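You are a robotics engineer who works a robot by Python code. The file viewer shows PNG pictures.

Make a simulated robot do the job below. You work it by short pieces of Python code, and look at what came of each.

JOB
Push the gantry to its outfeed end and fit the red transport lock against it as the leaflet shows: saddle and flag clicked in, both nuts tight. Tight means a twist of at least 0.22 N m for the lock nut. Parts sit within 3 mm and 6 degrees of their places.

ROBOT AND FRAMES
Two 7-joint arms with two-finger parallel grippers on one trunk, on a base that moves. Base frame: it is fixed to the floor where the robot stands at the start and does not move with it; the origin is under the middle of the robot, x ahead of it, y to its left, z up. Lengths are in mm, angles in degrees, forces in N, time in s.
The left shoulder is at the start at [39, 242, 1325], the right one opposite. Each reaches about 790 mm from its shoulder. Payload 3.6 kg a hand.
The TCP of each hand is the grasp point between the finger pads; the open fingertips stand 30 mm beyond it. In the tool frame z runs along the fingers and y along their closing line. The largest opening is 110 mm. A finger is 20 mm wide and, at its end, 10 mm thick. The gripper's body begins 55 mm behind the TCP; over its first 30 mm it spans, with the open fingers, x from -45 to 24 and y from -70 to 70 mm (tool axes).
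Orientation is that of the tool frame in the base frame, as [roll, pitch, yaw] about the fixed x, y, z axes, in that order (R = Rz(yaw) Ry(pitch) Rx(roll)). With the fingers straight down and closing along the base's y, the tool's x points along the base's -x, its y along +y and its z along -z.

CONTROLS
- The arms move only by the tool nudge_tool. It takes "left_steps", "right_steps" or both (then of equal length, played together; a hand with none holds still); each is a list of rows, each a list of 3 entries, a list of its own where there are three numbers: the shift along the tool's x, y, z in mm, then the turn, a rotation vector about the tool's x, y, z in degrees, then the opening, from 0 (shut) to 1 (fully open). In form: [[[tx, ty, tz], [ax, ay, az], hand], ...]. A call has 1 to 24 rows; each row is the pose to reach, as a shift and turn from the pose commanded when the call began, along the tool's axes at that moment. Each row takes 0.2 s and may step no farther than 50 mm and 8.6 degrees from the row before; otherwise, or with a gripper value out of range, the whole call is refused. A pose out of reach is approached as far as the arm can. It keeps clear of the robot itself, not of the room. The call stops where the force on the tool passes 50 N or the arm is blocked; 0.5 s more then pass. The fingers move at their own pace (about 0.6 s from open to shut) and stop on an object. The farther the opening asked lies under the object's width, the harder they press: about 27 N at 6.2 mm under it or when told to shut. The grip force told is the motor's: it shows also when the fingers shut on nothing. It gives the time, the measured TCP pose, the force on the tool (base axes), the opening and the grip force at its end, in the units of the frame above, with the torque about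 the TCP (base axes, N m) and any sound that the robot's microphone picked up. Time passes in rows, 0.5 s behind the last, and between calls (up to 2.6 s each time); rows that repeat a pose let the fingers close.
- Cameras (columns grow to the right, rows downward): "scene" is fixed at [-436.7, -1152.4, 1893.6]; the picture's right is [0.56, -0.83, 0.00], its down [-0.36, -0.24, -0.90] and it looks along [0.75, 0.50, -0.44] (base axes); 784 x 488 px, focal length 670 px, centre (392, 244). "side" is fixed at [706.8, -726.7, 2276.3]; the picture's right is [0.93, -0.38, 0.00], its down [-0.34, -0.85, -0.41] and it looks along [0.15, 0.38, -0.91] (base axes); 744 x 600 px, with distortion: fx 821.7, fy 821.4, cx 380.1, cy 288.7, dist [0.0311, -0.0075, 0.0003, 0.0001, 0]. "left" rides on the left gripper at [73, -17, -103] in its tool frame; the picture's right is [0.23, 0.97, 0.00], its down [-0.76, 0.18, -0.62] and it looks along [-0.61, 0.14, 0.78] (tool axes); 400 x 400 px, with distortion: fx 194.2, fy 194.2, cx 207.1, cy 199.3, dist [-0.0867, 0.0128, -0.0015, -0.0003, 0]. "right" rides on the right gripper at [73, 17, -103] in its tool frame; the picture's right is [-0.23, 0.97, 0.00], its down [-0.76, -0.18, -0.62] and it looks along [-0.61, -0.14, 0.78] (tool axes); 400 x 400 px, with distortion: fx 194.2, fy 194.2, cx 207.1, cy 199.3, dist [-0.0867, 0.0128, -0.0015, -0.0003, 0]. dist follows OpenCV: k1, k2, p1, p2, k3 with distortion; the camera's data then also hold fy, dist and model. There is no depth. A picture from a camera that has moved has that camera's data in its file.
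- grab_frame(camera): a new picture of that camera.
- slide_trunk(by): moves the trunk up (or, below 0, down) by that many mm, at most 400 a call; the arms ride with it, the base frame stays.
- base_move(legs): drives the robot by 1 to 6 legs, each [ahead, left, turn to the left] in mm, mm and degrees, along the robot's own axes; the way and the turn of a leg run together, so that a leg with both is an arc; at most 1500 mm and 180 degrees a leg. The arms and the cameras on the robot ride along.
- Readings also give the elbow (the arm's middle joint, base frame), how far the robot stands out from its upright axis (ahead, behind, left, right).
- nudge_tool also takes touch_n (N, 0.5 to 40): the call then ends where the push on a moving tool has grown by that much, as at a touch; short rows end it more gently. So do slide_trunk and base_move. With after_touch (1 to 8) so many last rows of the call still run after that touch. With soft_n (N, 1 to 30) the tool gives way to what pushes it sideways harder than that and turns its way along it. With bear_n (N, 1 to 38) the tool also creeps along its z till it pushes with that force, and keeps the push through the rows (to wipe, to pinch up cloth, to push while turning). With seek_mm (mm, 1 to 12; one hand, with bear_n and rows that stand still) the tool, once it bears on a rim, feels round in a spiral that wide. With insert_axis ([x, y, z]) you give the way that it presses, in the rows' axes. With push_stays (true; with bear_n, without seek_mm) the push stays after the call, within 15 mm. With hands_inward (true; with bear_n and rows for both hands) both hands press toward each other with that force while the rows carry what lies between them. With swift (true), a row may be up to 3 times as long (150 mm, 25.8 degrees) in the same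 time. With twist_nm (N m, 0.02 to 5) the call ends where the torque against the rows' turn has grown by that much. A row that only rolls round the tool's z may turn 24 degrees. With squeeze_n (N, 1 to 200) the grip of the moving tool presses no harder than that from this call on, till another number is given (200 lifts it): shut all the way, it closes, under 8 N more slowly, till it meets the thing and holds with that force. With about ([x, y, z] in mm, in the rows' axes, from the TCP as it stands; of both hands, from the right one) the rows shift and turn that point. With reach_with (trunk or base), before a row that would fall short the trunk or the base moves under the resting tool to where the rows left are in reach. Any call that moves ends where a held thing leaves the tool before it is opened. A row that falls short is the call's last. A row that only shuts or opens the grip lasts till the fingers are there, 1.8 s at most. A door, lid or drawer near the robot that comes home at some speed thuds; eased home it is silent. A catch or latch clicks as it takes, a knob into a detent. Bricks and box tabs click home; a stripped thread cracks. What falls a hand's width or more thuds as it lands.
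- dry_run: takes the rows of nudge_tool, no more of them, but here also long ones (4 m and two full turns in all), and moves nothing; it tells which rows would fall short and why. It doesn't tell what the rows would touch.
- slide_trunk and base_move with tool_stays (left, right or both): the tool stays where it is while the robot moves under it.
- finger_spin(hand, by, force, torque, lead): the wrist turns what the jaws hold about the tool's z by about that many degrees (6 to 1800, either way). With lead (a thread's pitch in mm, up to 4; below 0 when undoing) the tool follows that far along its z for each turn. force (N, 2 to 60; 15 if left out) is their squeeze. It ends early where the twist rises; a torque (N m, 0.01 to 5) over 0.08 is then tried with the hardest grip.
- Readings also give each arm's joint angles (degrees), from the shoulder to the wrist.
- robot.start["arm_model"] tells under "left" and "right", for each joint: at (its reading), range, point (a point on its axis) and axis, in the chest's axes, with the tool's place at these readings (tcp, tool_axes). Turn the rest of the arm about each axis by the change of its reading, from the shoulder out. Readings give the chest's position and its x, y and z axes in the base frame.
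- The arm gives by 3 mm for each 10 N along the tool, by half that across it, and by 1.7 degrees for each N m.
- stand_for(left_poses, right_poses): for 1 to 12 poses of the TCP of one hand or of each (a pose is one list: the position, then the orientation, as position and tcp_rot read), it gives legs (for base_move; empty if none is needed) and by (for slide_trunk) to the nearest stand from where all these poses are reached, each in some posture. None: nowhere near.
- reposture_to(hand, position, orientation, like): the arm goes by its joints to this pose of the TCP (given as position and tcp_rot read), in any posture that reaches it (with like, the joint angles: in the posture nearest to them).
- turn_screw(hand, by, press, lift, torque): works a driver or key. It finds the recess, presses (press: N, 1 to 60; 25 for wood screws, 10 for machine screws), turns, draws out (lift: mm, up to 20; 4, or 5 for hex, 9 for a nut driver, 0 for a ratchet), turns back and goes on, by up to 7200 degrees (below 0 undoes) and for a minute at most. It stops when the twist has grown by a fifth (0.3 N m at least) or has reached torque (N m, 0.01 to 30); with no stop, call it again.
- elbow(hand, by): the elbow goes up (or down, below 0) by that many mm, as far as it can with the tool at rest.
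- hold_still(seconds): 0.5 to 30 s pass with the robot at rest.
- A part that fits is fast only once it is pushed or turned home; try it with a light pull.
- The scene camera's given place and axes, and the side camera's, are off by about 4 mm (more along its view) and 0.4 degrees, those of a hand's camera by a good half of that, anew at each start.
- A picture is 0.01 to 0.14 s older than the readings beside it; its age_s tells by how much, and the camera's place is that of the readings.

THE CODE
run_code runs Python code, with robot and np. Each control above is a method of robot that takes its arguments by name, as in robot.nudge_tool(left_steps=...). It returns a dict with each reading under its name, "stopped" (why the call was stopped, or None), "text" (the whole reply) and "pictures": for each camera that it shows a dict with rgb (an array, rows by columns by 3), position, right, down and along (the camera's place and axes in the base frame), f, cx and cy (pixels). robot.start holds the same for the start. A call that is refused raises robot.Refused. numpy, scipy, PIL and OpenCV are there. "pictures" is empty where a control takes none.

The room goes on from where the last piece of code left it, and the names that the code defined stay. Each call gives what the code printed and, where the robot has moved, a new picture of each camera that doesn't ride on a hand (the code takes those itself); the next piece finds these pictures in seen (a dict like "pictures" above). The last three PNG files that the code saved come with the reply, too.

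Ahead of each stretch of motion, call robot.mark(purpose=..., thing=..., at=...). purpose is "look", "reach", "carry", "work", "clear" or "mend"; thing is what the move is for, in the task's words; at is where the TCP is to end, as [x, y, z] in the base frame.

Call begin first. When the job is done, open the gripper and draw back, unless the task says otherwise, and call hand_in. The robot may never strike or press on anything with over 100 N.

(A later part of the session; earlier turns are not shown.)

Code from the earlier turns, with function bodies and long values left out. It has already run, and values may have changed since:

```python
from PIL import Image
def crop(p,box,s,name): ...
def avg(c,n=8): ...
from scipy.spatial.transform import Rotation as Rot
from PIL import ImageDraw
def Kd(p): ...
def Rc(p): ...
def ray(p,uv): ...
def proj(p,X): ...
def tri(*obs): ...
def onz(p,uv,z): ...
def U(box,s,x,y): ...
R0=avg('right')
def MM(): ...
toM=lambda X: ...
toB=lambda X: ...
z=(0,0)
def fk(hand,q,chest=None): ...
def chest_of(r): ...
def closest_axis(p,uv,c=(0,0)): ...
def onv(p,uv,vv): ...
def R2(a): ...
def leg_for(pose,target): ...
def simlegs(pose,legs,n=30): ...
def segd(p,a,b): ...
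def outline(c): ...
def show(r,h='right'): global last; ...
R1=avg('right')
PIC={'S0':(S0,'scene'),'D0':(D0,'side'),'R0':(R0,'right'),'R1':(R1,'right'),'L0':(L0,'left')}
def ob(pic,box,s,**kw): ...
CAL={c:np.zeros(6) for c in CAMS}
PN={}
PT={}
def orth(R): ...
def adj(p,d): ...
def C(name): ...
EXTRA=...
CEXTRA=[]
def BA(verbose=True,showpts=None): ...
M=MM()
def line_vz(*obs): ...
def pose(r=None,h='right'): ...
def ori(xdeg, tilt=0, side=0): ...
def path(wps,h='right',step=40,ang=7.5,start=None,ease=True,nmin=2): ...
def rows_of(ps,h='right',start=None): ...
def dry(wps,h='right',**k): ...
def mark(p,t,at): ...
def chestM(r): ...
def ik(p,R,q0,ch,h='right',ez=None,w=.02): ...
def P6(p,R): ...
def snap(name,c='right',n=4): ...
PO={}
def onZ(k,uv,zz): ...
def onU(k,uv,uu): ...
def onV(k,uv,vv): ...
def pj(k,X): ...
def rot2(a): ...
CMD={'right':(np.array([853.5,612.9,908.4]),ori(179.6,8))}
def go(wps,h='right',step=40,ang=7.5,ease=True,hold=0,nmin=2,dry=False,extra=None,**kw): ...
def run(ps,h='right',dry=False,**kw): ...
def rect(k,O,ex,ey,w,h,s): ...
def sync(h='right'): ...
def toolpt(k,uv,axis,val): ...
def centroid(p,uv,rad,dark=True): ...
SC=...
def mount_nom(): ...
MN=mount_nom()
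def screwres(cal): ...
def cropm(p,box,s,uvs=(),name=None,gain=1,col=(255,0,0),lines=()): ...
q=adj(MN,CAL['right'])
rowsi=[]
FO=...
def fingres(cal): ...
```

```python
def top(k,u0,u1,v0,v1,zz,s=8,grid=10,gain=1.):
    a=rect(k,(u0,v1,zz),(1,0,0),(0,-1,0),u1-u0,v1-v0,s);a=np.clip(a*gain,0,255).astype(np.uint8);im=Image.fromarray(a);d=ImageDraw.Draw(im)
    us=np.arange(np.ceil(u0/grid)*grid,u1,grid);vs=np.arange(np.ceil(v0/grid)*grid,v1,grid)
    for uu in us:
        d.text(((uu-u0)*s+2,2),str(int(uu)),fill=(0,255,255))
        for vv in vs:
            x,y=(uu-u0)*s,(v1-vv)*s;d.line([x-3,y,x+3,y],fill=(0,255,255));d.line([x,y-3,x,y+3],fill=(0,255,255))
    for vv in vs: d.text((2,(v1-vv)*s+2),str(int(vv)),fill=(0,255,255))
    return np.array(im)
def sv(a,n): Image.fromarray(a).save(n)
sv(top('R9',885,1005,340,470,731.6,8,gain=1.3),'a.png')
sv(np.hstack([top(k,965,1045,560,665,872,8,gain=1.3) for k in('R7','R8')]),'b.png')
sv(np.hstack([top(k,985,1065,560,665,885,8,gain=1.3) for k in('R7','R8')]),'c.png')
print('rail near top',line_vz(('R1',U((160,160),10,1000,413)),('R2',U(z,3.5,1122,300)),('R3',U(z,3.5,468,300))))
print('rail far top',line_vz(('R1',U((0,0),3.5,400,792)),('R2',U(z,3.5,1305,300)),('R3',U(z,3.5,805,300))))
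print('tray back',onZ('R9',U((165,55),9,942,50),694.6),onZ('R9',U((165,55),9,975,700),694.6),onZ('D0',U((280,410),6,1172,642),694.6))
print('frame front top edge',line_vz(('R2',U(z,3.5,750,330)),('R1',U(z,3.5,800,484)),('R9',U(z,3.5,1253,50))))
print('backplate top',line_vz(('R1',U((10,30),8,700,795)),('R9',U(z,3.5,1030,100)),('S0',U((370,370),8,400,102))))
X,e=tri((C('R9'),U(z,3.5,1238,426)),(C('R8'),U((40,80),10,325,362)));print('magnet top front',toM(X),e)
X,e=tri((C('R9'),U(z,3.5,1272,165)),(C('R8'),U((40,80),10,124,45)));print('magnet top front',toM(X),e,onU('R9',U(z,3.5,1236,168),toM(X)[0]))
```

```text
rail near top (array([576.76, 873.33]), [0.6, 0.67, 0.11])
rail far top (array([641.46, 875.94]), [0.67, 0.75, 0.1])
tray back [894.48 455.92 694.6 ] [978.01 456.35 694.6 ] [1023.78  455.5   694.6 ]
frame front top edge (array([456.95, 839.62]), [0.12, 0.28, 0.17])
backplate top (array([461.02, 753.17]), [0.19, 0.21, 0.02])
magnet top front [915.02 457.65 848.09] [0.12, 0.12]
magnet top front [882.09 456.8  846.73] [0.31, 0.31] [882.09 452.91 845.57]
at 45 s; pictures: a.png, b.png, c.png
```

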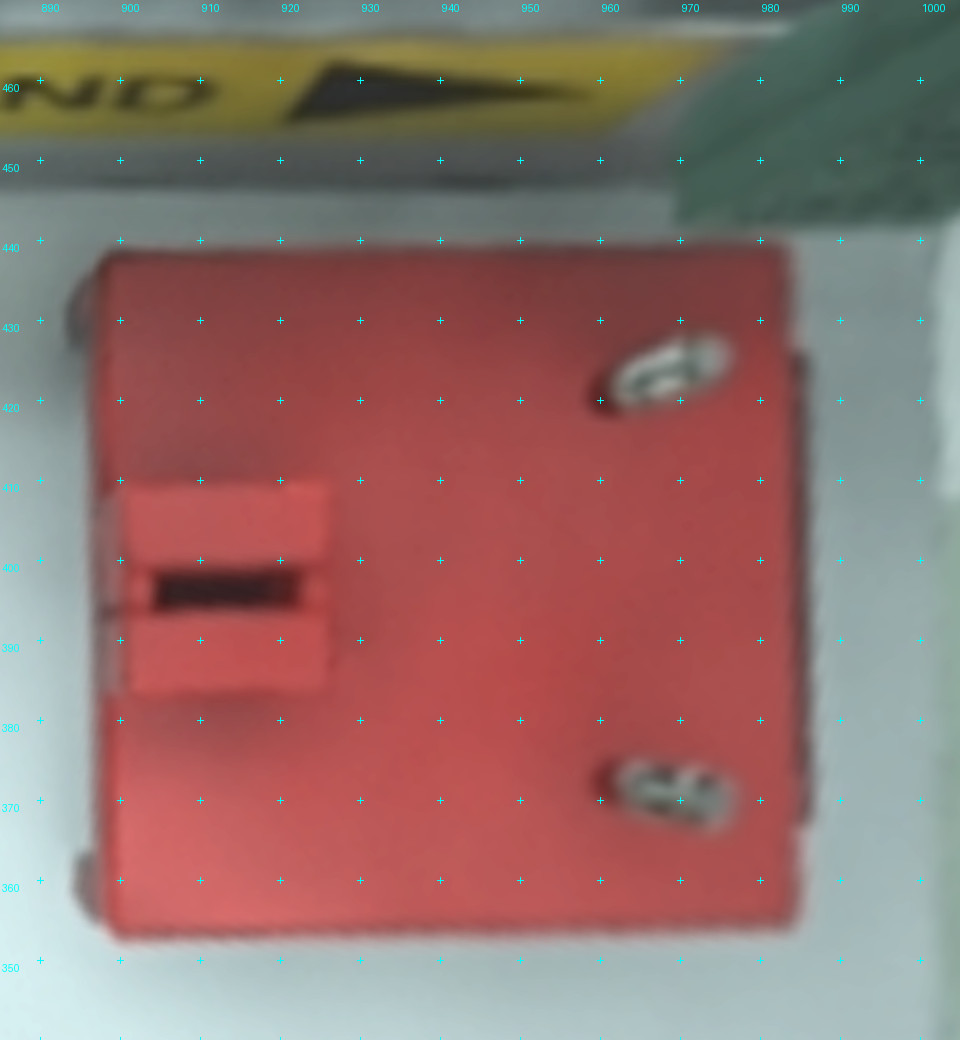

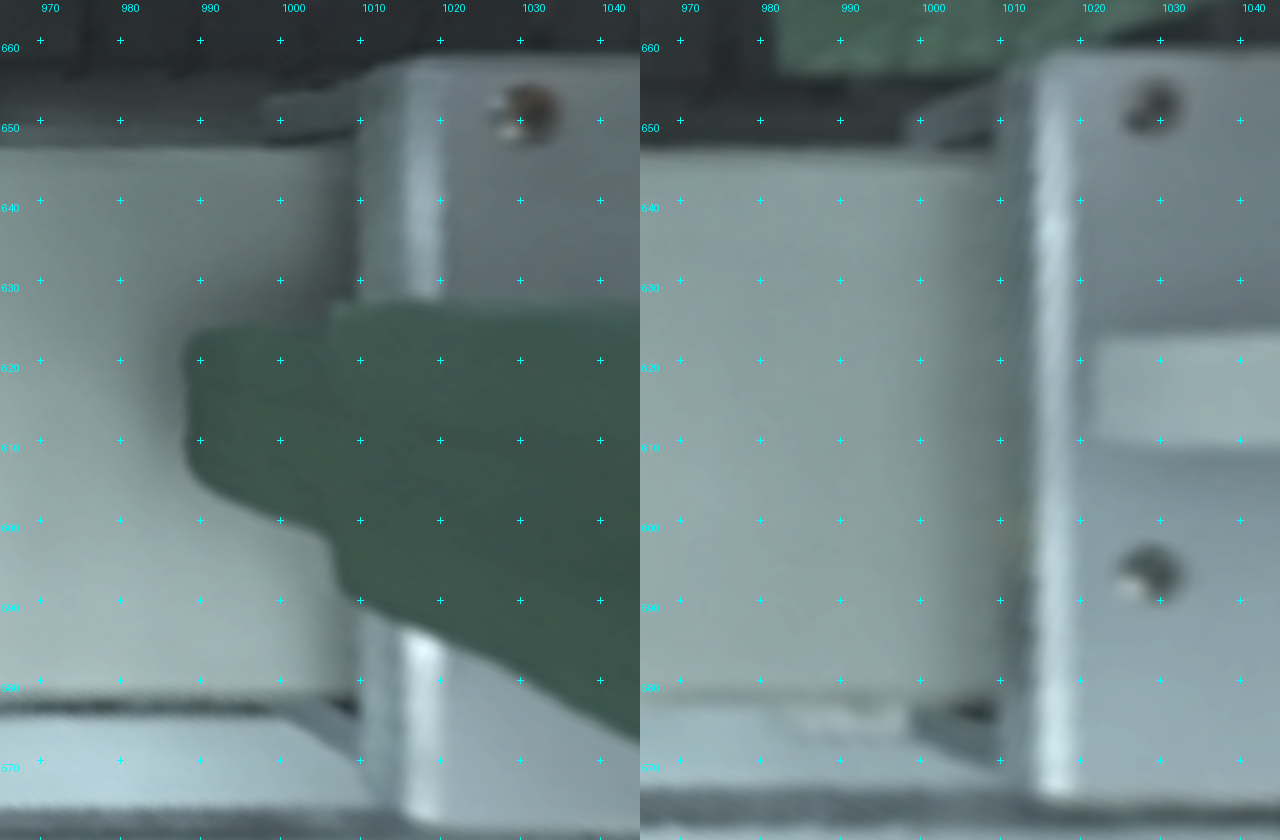

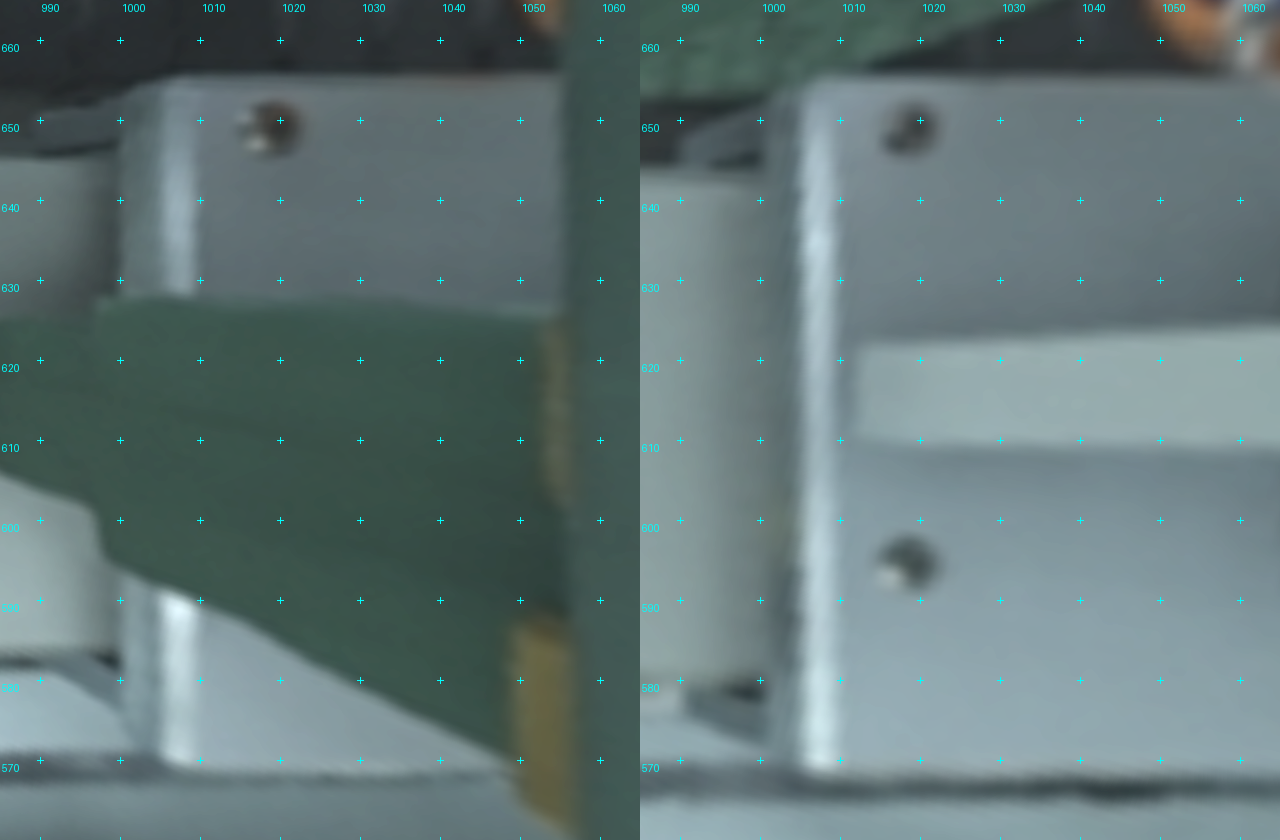

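```python
def tpt(uv,axis,val,h='right'):
    o,d=ray(adj(MN,CAL[h]),uv);return o+d*(val-o[axis])/d[axis]
for uv in [(665,405),(630,392),(600,260),(280,485),(350,450),(362,290),(722,830),(210,880)]: print('closed',uv,tpt(U((150,125),9,*uv),0,9.5),tpt(U((150,125),9,*uv),0,8))
for uv in [(125,875-550),(218,830-550),(335,637-550)]: print('open96',uv,tpt(U((100,160),10,*uv),0,9.5),tpt(U((100,160),10,*uv),0,8))
for uv in [(292,835),(255,852)]: print('open96',uv,tpt(U(z,3.5,*uv),0,9.5),tpt(U(z,3.5,*uv),0,8))
```

```text
closed (665, 405) [ 9.5  13.6   0.82] [ 8.   13.51  3.38]
closed (630, 392) [ 9.5  11.36  3.45] [ 8.   11.21  6.08]
closed (600, 260) [ 9.5  10.14 24.58] [ 8.    9.96 27.74]
closed (280, 485) [  9.5  -13.33   0.53] [  8.   -14.1    3.08]
closed (350, 450) [ 9.5  -8.52  3.31] [ 8.   -9.16  5.93]
closed (362, 290) [ 9.5  -9.42 28.39] [  8.   -10.09  31.64]
closed (722, 830) [  9.5   13.57 -40.  ] [  8.    13.49 -38.46]
closed (210, 880) [  9.5  -13.06 -37.44] [  8.   -13.81 -35.84]
open96 (125, 325) [  9.5  -61.96   1.38] [  8.   -63.94   3.96]
open96 (218, 280) [  9.5  -56.13   4.69] [  8.   -57.97   7.35]
open96 (335, 87) [  9.5  -55.78  30.61] [  8.   -57.61  33.92]
open96 (292, 835) [  9.5  -62.66 -38.37] [  8.   -64.66 -36.8 ]
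open96 (255, 852) [  9.5  -68.01 -40.76] [  8.   -70.14 -39.24]
at 45 s; pictures: none, as the robot has not moved
```

```python
def campose(k):
    q=PIC[k][0];R=M.T@orth(Rc(q)).T@Rc(MN);return toM(q['position'])-R@MN['position'],R
def best(k):
    (p1,R1_),(p2,R2_)=PO[k],campose(k);return (p1+p2)/2,orth(R1_+R2_)
print(PO['R9'][0],campose('R9')[0])
CMD['right']=best('R9')
r=go([((941.4,386,815),ori(180.65,0,-4),.91),((941.4,389.5,772),ori(180.65,0,-5),.91)],step=25)
snap('R10');print(campose('R10')[0]);crop(R10,(0,0,400,260),3.5,'a.png')
sv(top('R10',885,1005,340,470,731.6,8,gain=1.3),'b.png')
p,R=campose('R10');print('far tip',p+R@[0,r['right_gripper_width']/2,30])
```

```text
[940.1  371.79 846.2 ] [940.33 372.89 844.81]
t 46.1 stop: None | M [940.86 388.45 772.9 ] x [-1.   -0.01  0.  ] z [-0.    0.08 -1.  ] F [0.21 0.83 0.2 ] T [-0.02  0.02  0.  ] w 100.1 0.0
   q [47.5, 63.2, -105.8, 91.5, -141.9, 40.8, -34.8] elb [1070.  271. 1204.] base [602.61  24.53] 46.3 chest z 1327.7
   extra {"right joints allow a turn about the tool's z of": [250.0, -170.0]}
   meas-cmd [-0.54 -1.05  0.9 ] [-0.3   0.2  -0.15]
[941.38 390.16 772.69]
far tip [940.82 442.51 746.92]
at 46 s; pictures: scene, side, a.png, b.png
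```

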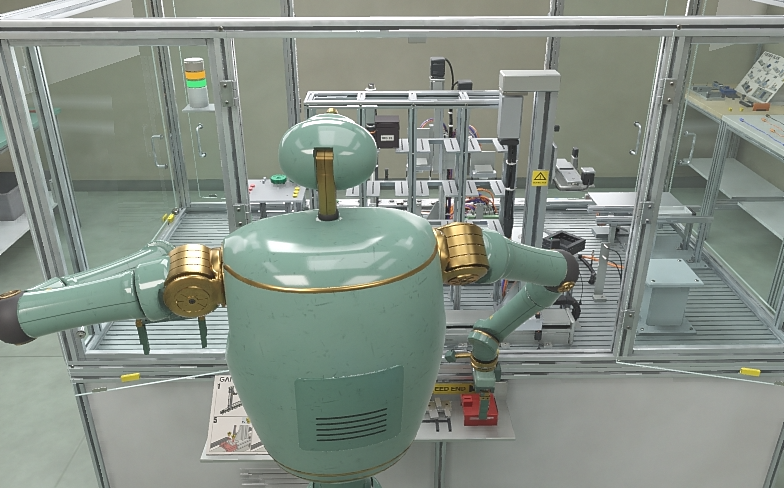

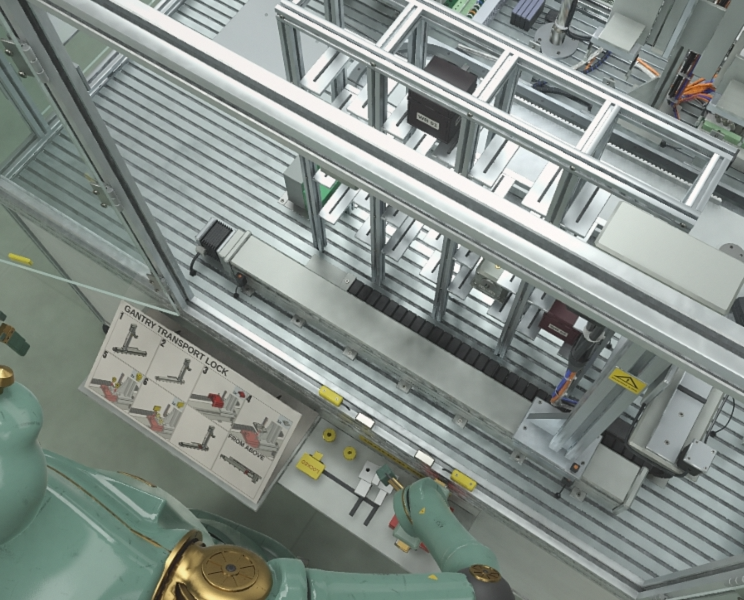

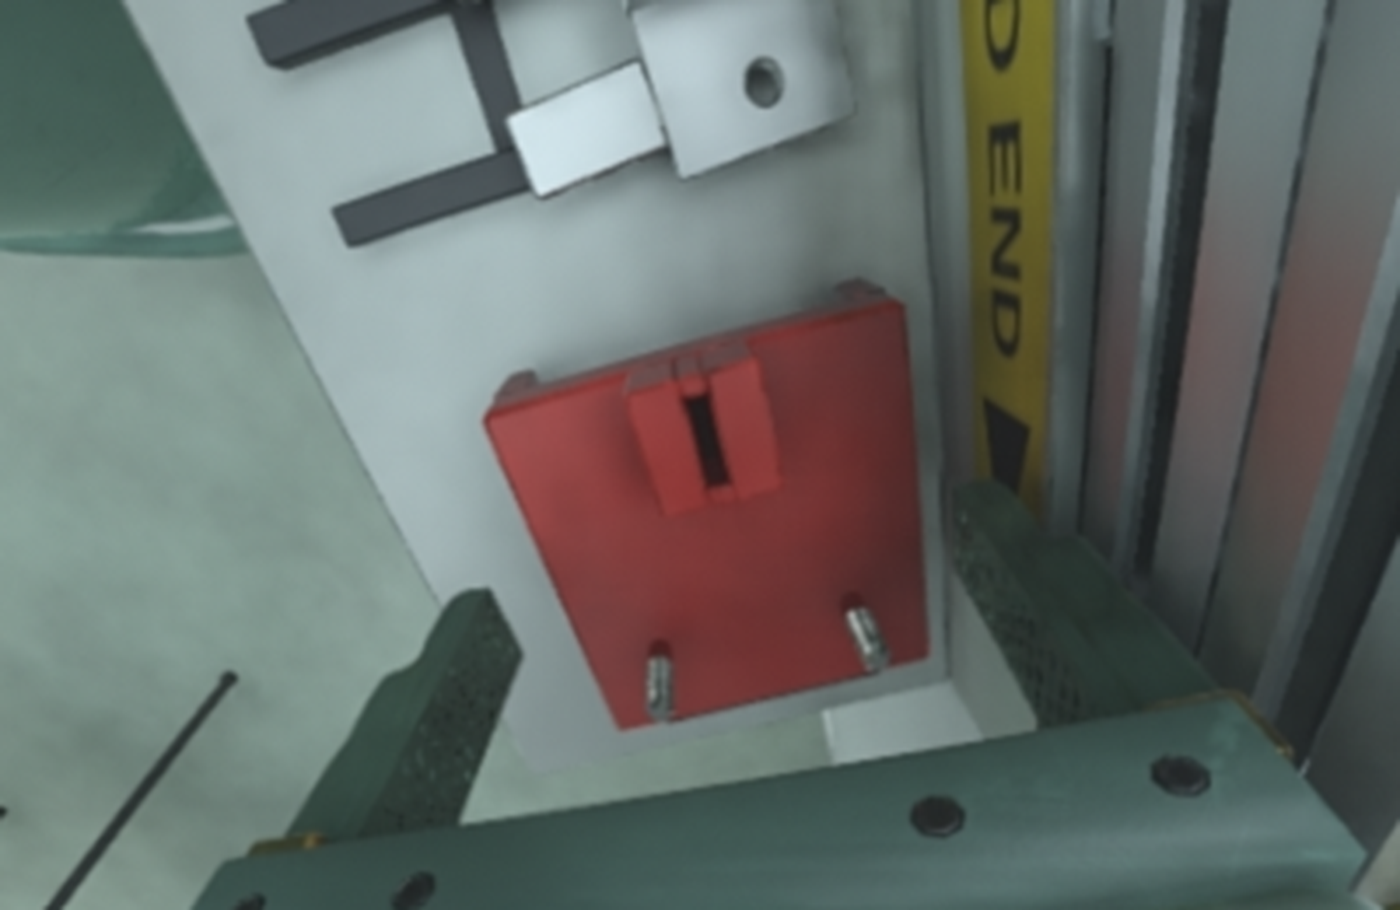

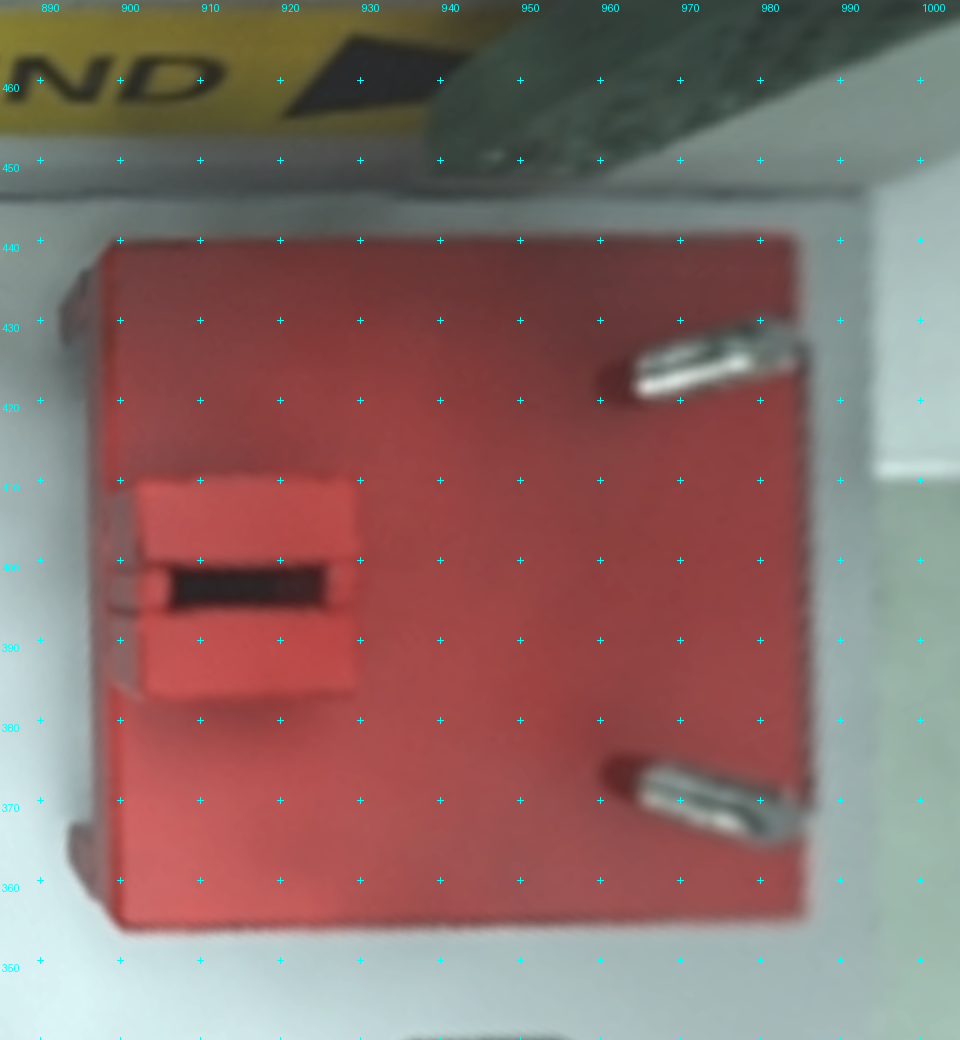

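```python
r=go([((941.2,390.5,755),ori(180.65,0,-5),.91),((941.2,390.8,745),ori(180.65,0,-3),.91),((941.2,390.3,737),ori(180.65,0,0),.89)],step=6,touch_n=8)
if not r['stopped']:
    r=go([(None,None,0)],nmin=1,hold=1,ease=False)
snap('R11');print(campose('R11')[0]);crop(R11,(0,0,400,260),3.5,'a.png')
sv(top('R11',885,1005,335,465,731.6,8,gain=1.3),'b.png')
```

```text
t 48.1 stop: None | M [940.93 390.47 739.8 ] x [-1.   -0.01  0.01] z [-0.01  0.   -1.  ] F [-0.11  1.42  0.1 ] T [ 0.03 -0.02  0.03] w 97.1 0.8
   q [46.7, 56.7, -107.3, 80.3, -127.9, 38.0, -45.1] elb [1048.  285. 1180.] base [602.61  24.53] 46.3 chest z 1327.7
   extra {"right joints allow a turn about the tool's z of": [260.0, -150.0]}
   meas-cmd [-0.27  0.17  2.8 ] [ 0.1   0.3  -0.25]
t 49.1 stop: None | M [940.93 390.47 740.  ] x [-1.   -0.01  0.01] z [-0.01  0.01 -1.  ] F [-0.6  -0.68  1.4 ] T [-0.24 -0.24 -0.01] w 85.8 27.0
   q [46.7, 56.7, -107.3, 80.3, -128.0, 38.0, -45.1] elb [1048.  285. 1180.] base [602.61  24.53] 46.3 chest z 1327.7
   extra {'left_mean force': [0.37, -0.18, 0.04], 'right_mean force': [-0.37, -0.31, 0.72], "right joints allow a turn about the tool's z of": [260.0, -150.0]}
   meas-cmd [-0.27  0.17  3.  ] [ 0.3   0.3  -0.25]
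[939.29 390.25 738.9 ]
at 49 s; pictures: scene, side, a.png, b.png
```

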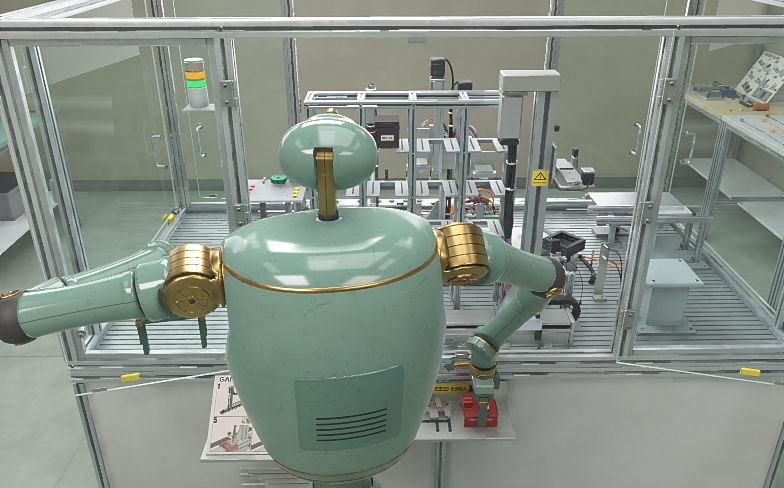

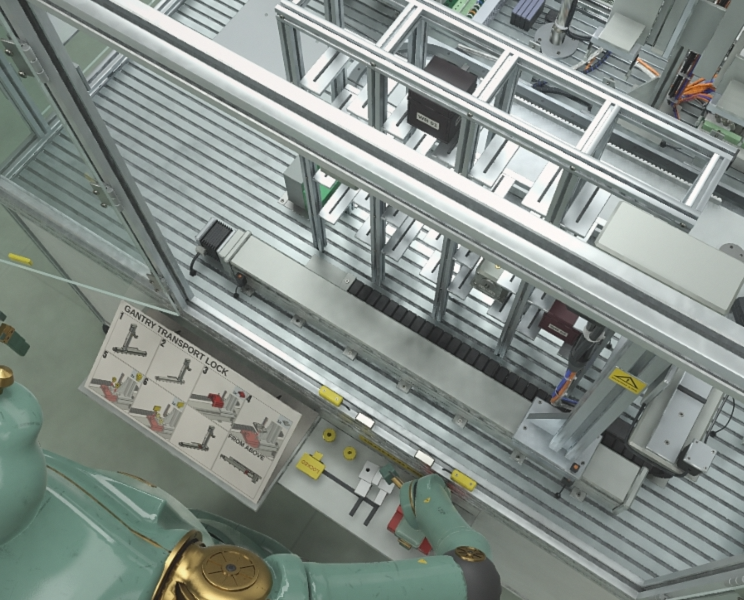

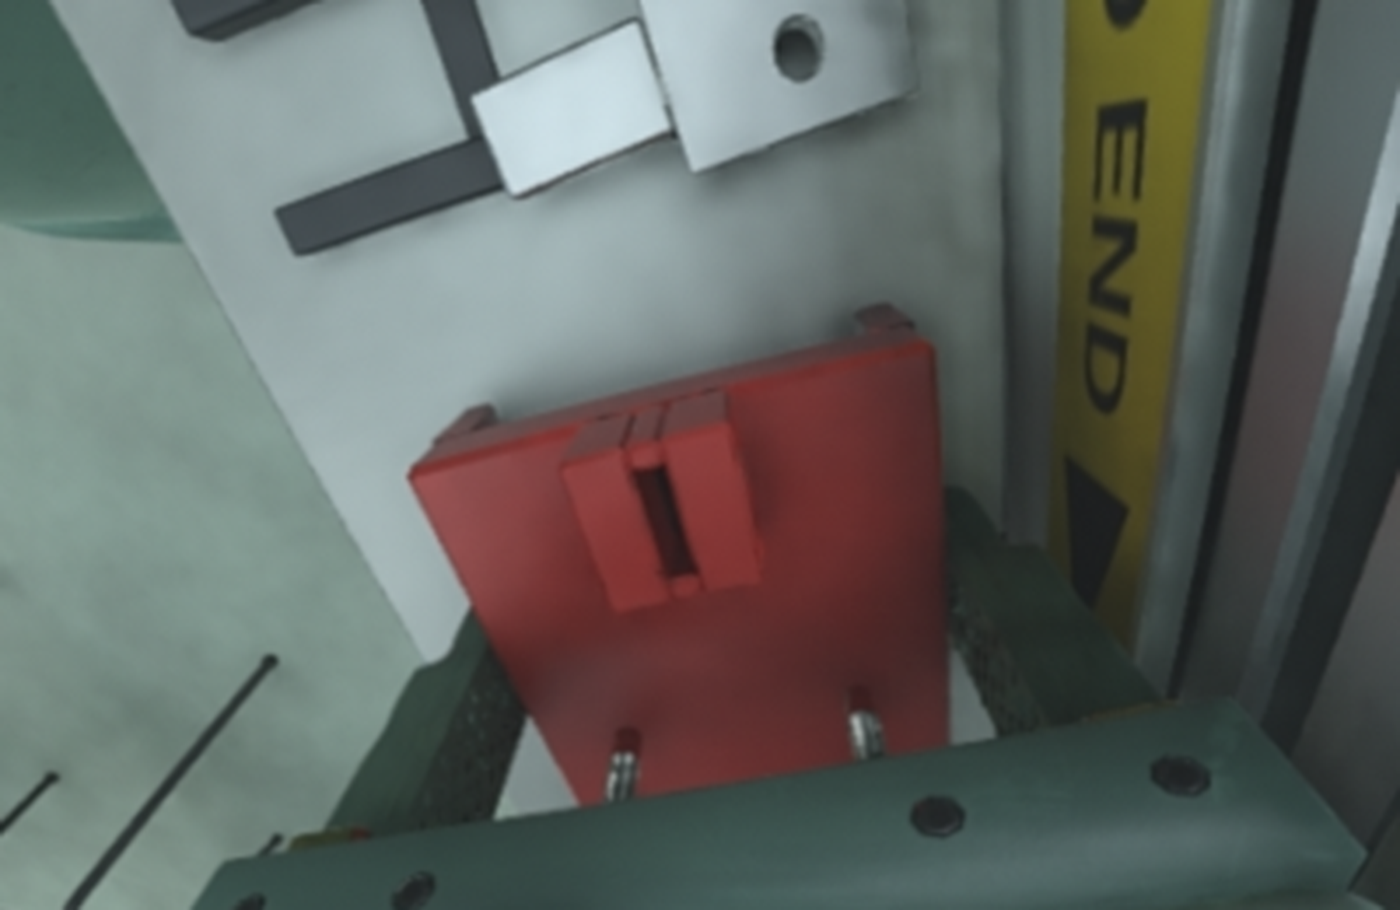

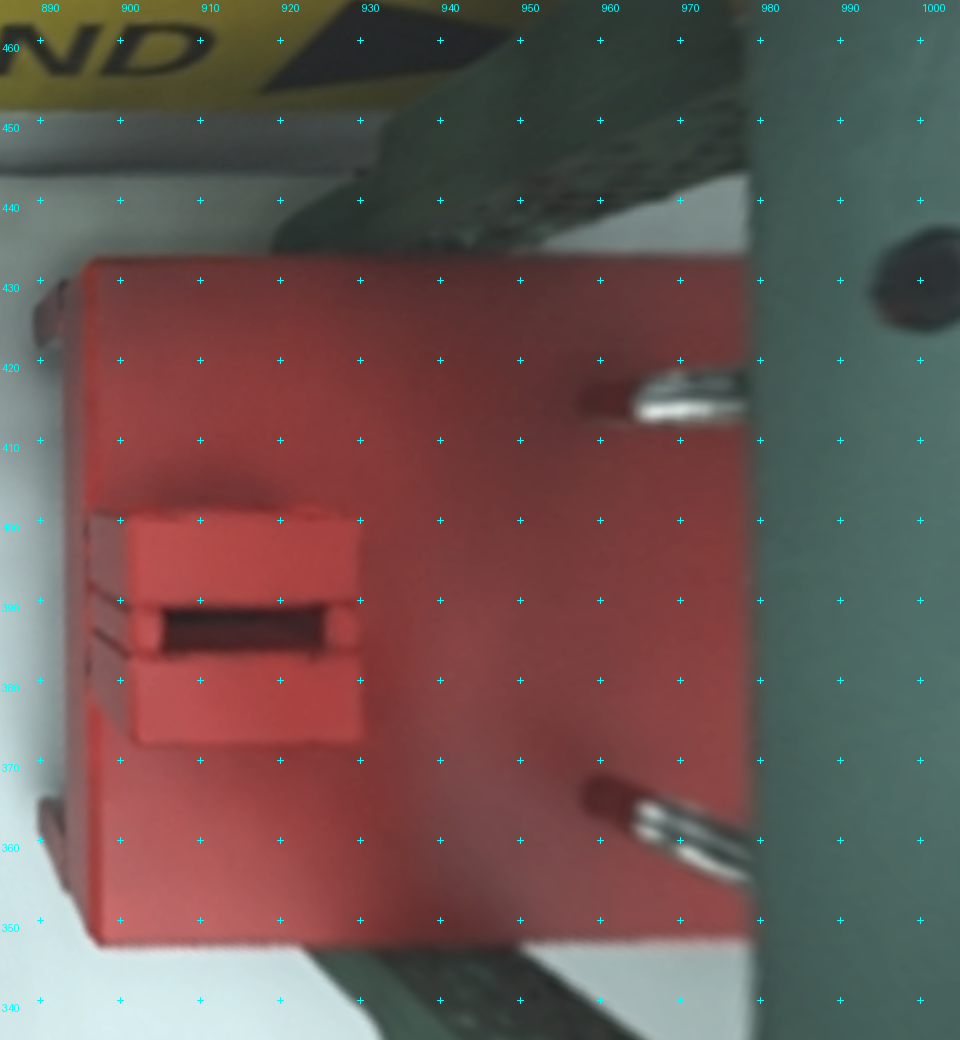

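```python
mark('carry','saddle',(960,612,892))
r=go([((941,387,790),None,0),((943,388,890),ori(180.3),0),((949,460,945),ori(180.1),0),((954,590,945),ori(180.1),0),((955,612,930),ori(180.1),0)],step=35)
snap('R12');print(campose('R12')[0]);crop(R12,(0,0,400,260),3.5,'a.png')
p,R=best('R12')
sv(top('R12',860,1000,550,675,p[2]-44.5,8,gain=1.3),'b.png')
sv(top('R12',860,1000,550,675,873,8,gain=1.3),'c.png')
```

```text
t 52.8 stop: None | M [955.02 613.41 932.7 ] x [-1.  0.  0.] z [-0. -0. -1.] F [-0.49  0.34 -4.3 ] T [ 0.02 -0.    0.03] w 85.8 26.9
   q [73.7, 50.5, -98.3, 56.3, -108.2, 75.4, -93.4] elb [1009.  357. 1247.] base [602.61  24.53] 46.3 chest z 1328.1
   extra {"right joints allow a turn about the tool's z of": [270.0, -80.0]}
   meas-cmd [0.02 1.41 2.7 ] [-0.2  0.2 -0.2]
[956.01 614.5  932.95]
at 53 s; pictures: scene, side, a.png, b.png, c.png
```

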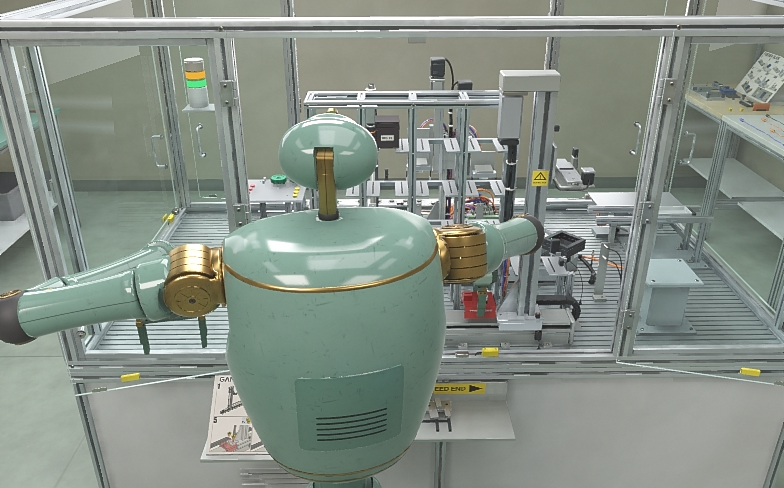

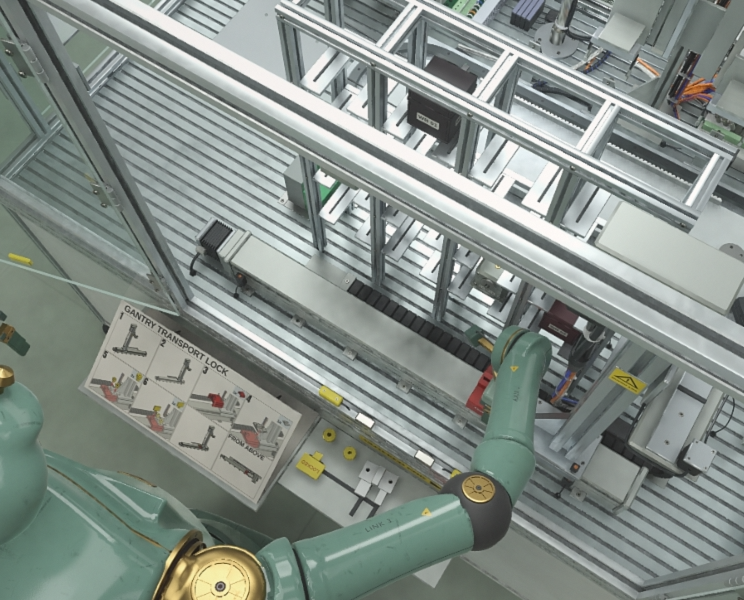

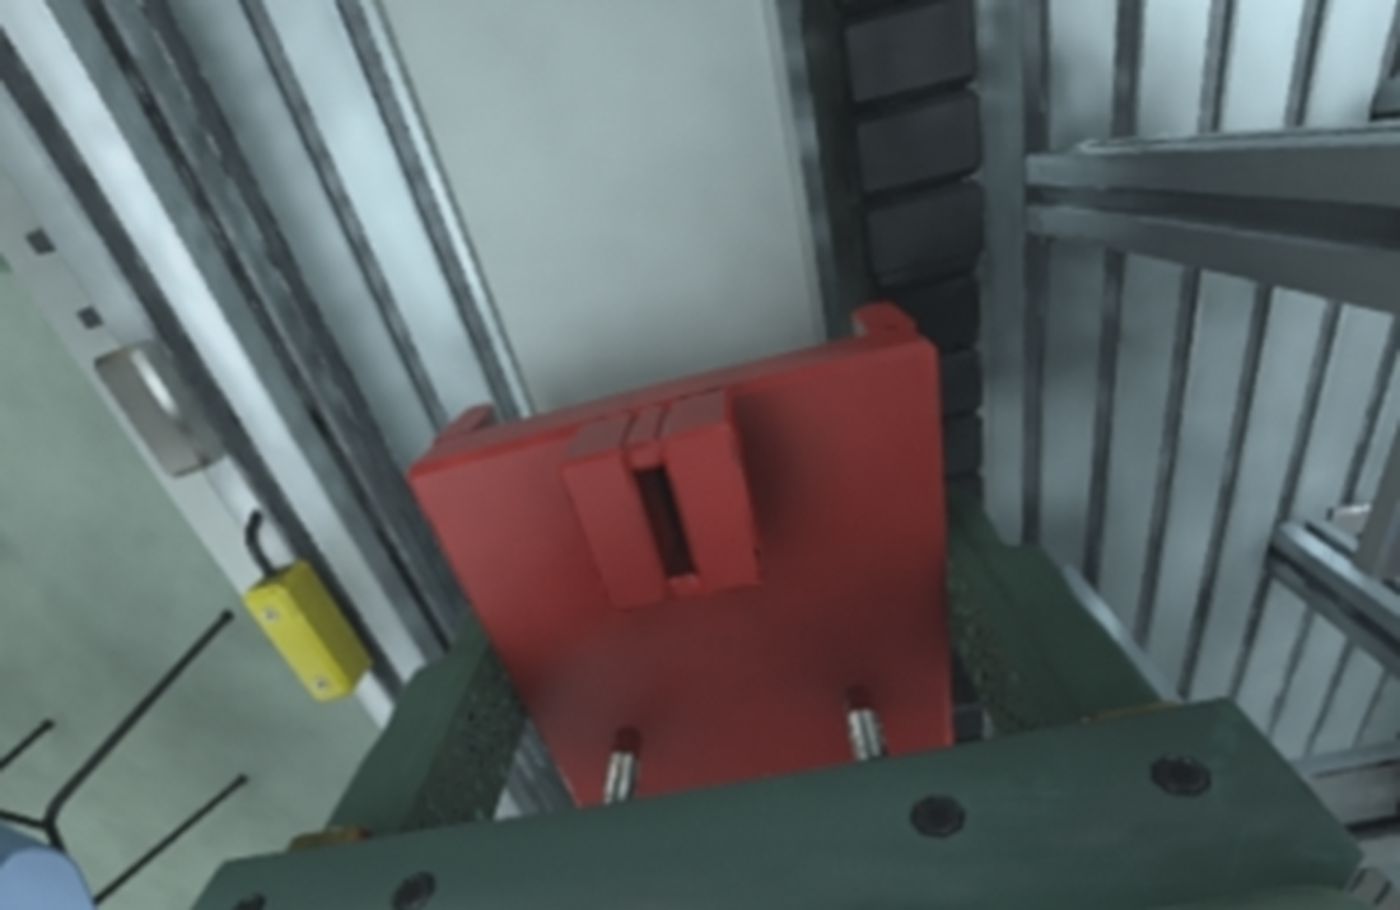

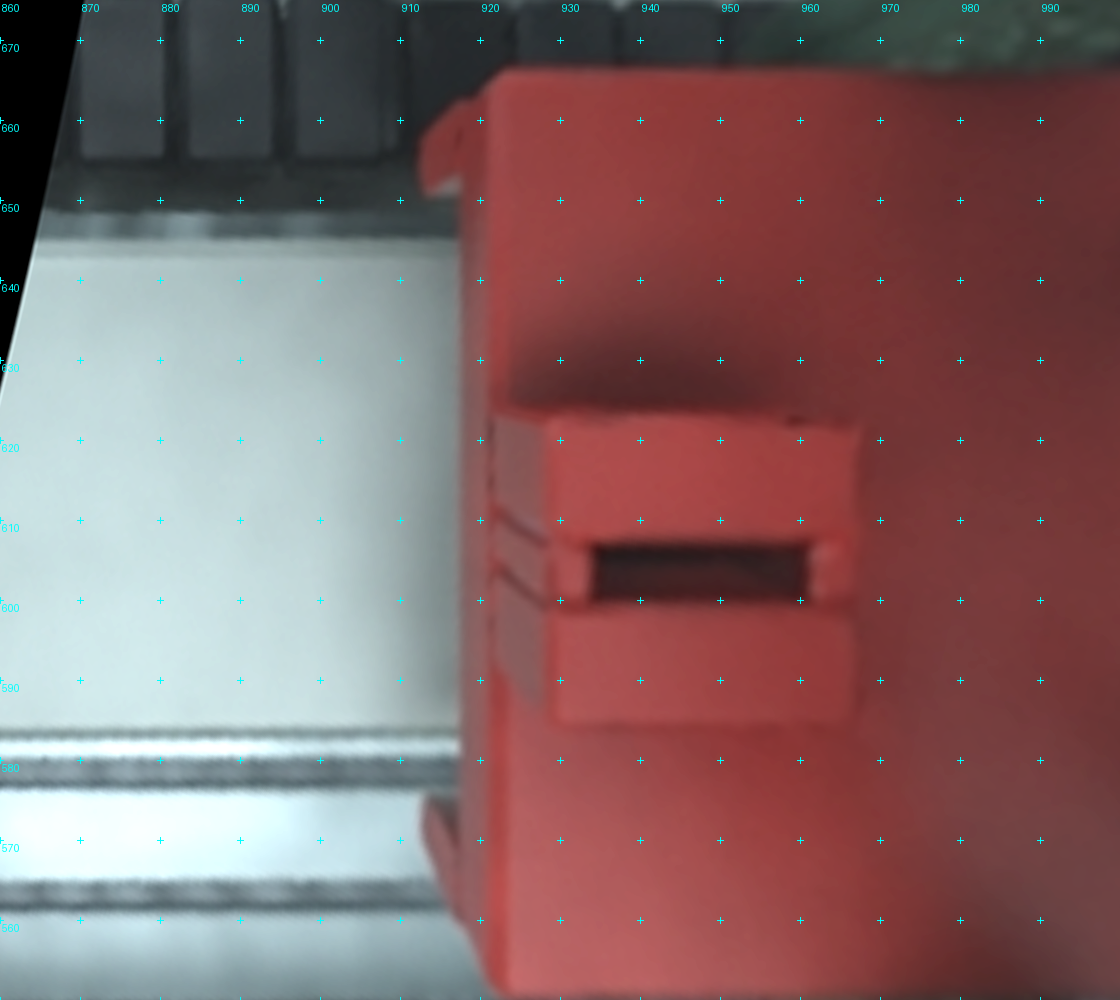

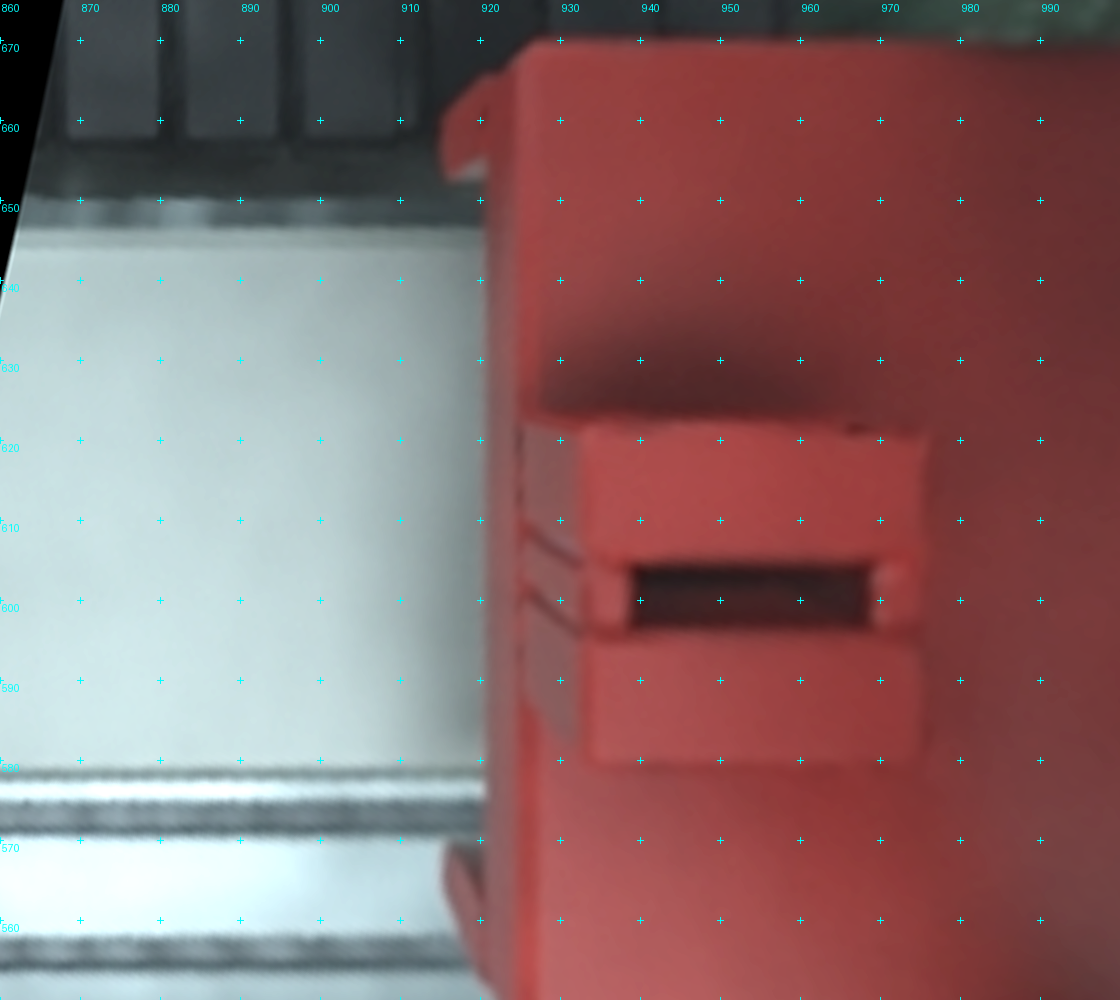

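```python
CMD['right']=(np.array([955.5,613.6,932.8]),CMD['right'][1])
r=go([((958.5,612.2,923),ori(180.15),0),((959,612.2,902),None,0)],step=3.5,touch_n=5)
if not r['stopped']: r=go([((959.7,612.2,890),None,0)],step=1.2,ease=False,touch_n=5)
print(r['text'][-400:])
snap('R13');print(campose('R13')[0]);crop(R13,(0,0,400,260),3.5,'a.png');snap('S3','scene');crop(S3,(450,280,550,350),10,'b.png')
```

```text
t 55.1 stop: None | M [958.85 610.86 902.  ] x [-1.  0.  0.] z [-0. -0. -1.] F [ 0.84  0.15 -4.4 ] T [-0.   -0.02  0.01] w 85.8 26.7
   q [69.6, 47.8, -97.3, 51.1, -106.4, 71.9, -94.9] elb [ 996.  358. 1230.] base [602.61  24.53] 46.3 chest z 1328.1
   extra {"right joints allow a turn about the tool's z of": [270.0, -70.0]}
   meas-cmd [-0.15 -1.34  0.  ] [-0.1   0.2  -0.25]
t 57.5 stop: stopped in row 10 (right hand): the force on the tool changed by as much as was asked; the commanded pose now lies on the row's line, as far along as the tool got | M [957.6  610.64 895.2 ] x [-1.  0.  0.] z [-0. -0. -1.] F [-0.58 -1.18 -2.3 ] T [ 0.03  0.04 -0.01] w 85.8 26.8
   q [68.7, 46.7, -97.0, 49.0, -105.8, 71.2, -95.7] elb [ 992.  361. 1227.] base [602.61  24.53] 46.3 chest z 1328.0
   extra {"right joints allow a turn about the tool's z of": [270.0, -70.0], 'stopped in row 10 (right hand)': "the force on the tool changed by as much as was asked; the commanded pose now lies on the row's line, as far along as the tool got"}
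   meas-cmd [-1.79 -1.56 -0.12] [-0.1   0.2  -0.25]
up): [-440.0, 323.0]
robot x, y, heading: [364.9, -480.2, 46.3]
stands out: [564.0, 315.0, 617.0, 526.0]
chest position: [378.0, -468.9, 1328.0]
chest axes: [[0.6856, 0.7261, -0.0515], [-0.7271, 0.6865, 0.0001], [0.0355, 0.0374, 0.9987]]
stopped in row 10 (right hand): the force on the tool changed by as much as was asked; the commanded pose now lies on the row's line, as far along as the tool got
[958.21 610.73 894.3 ]
at 58 s; pictures: scene, side, a.png, b.png
```

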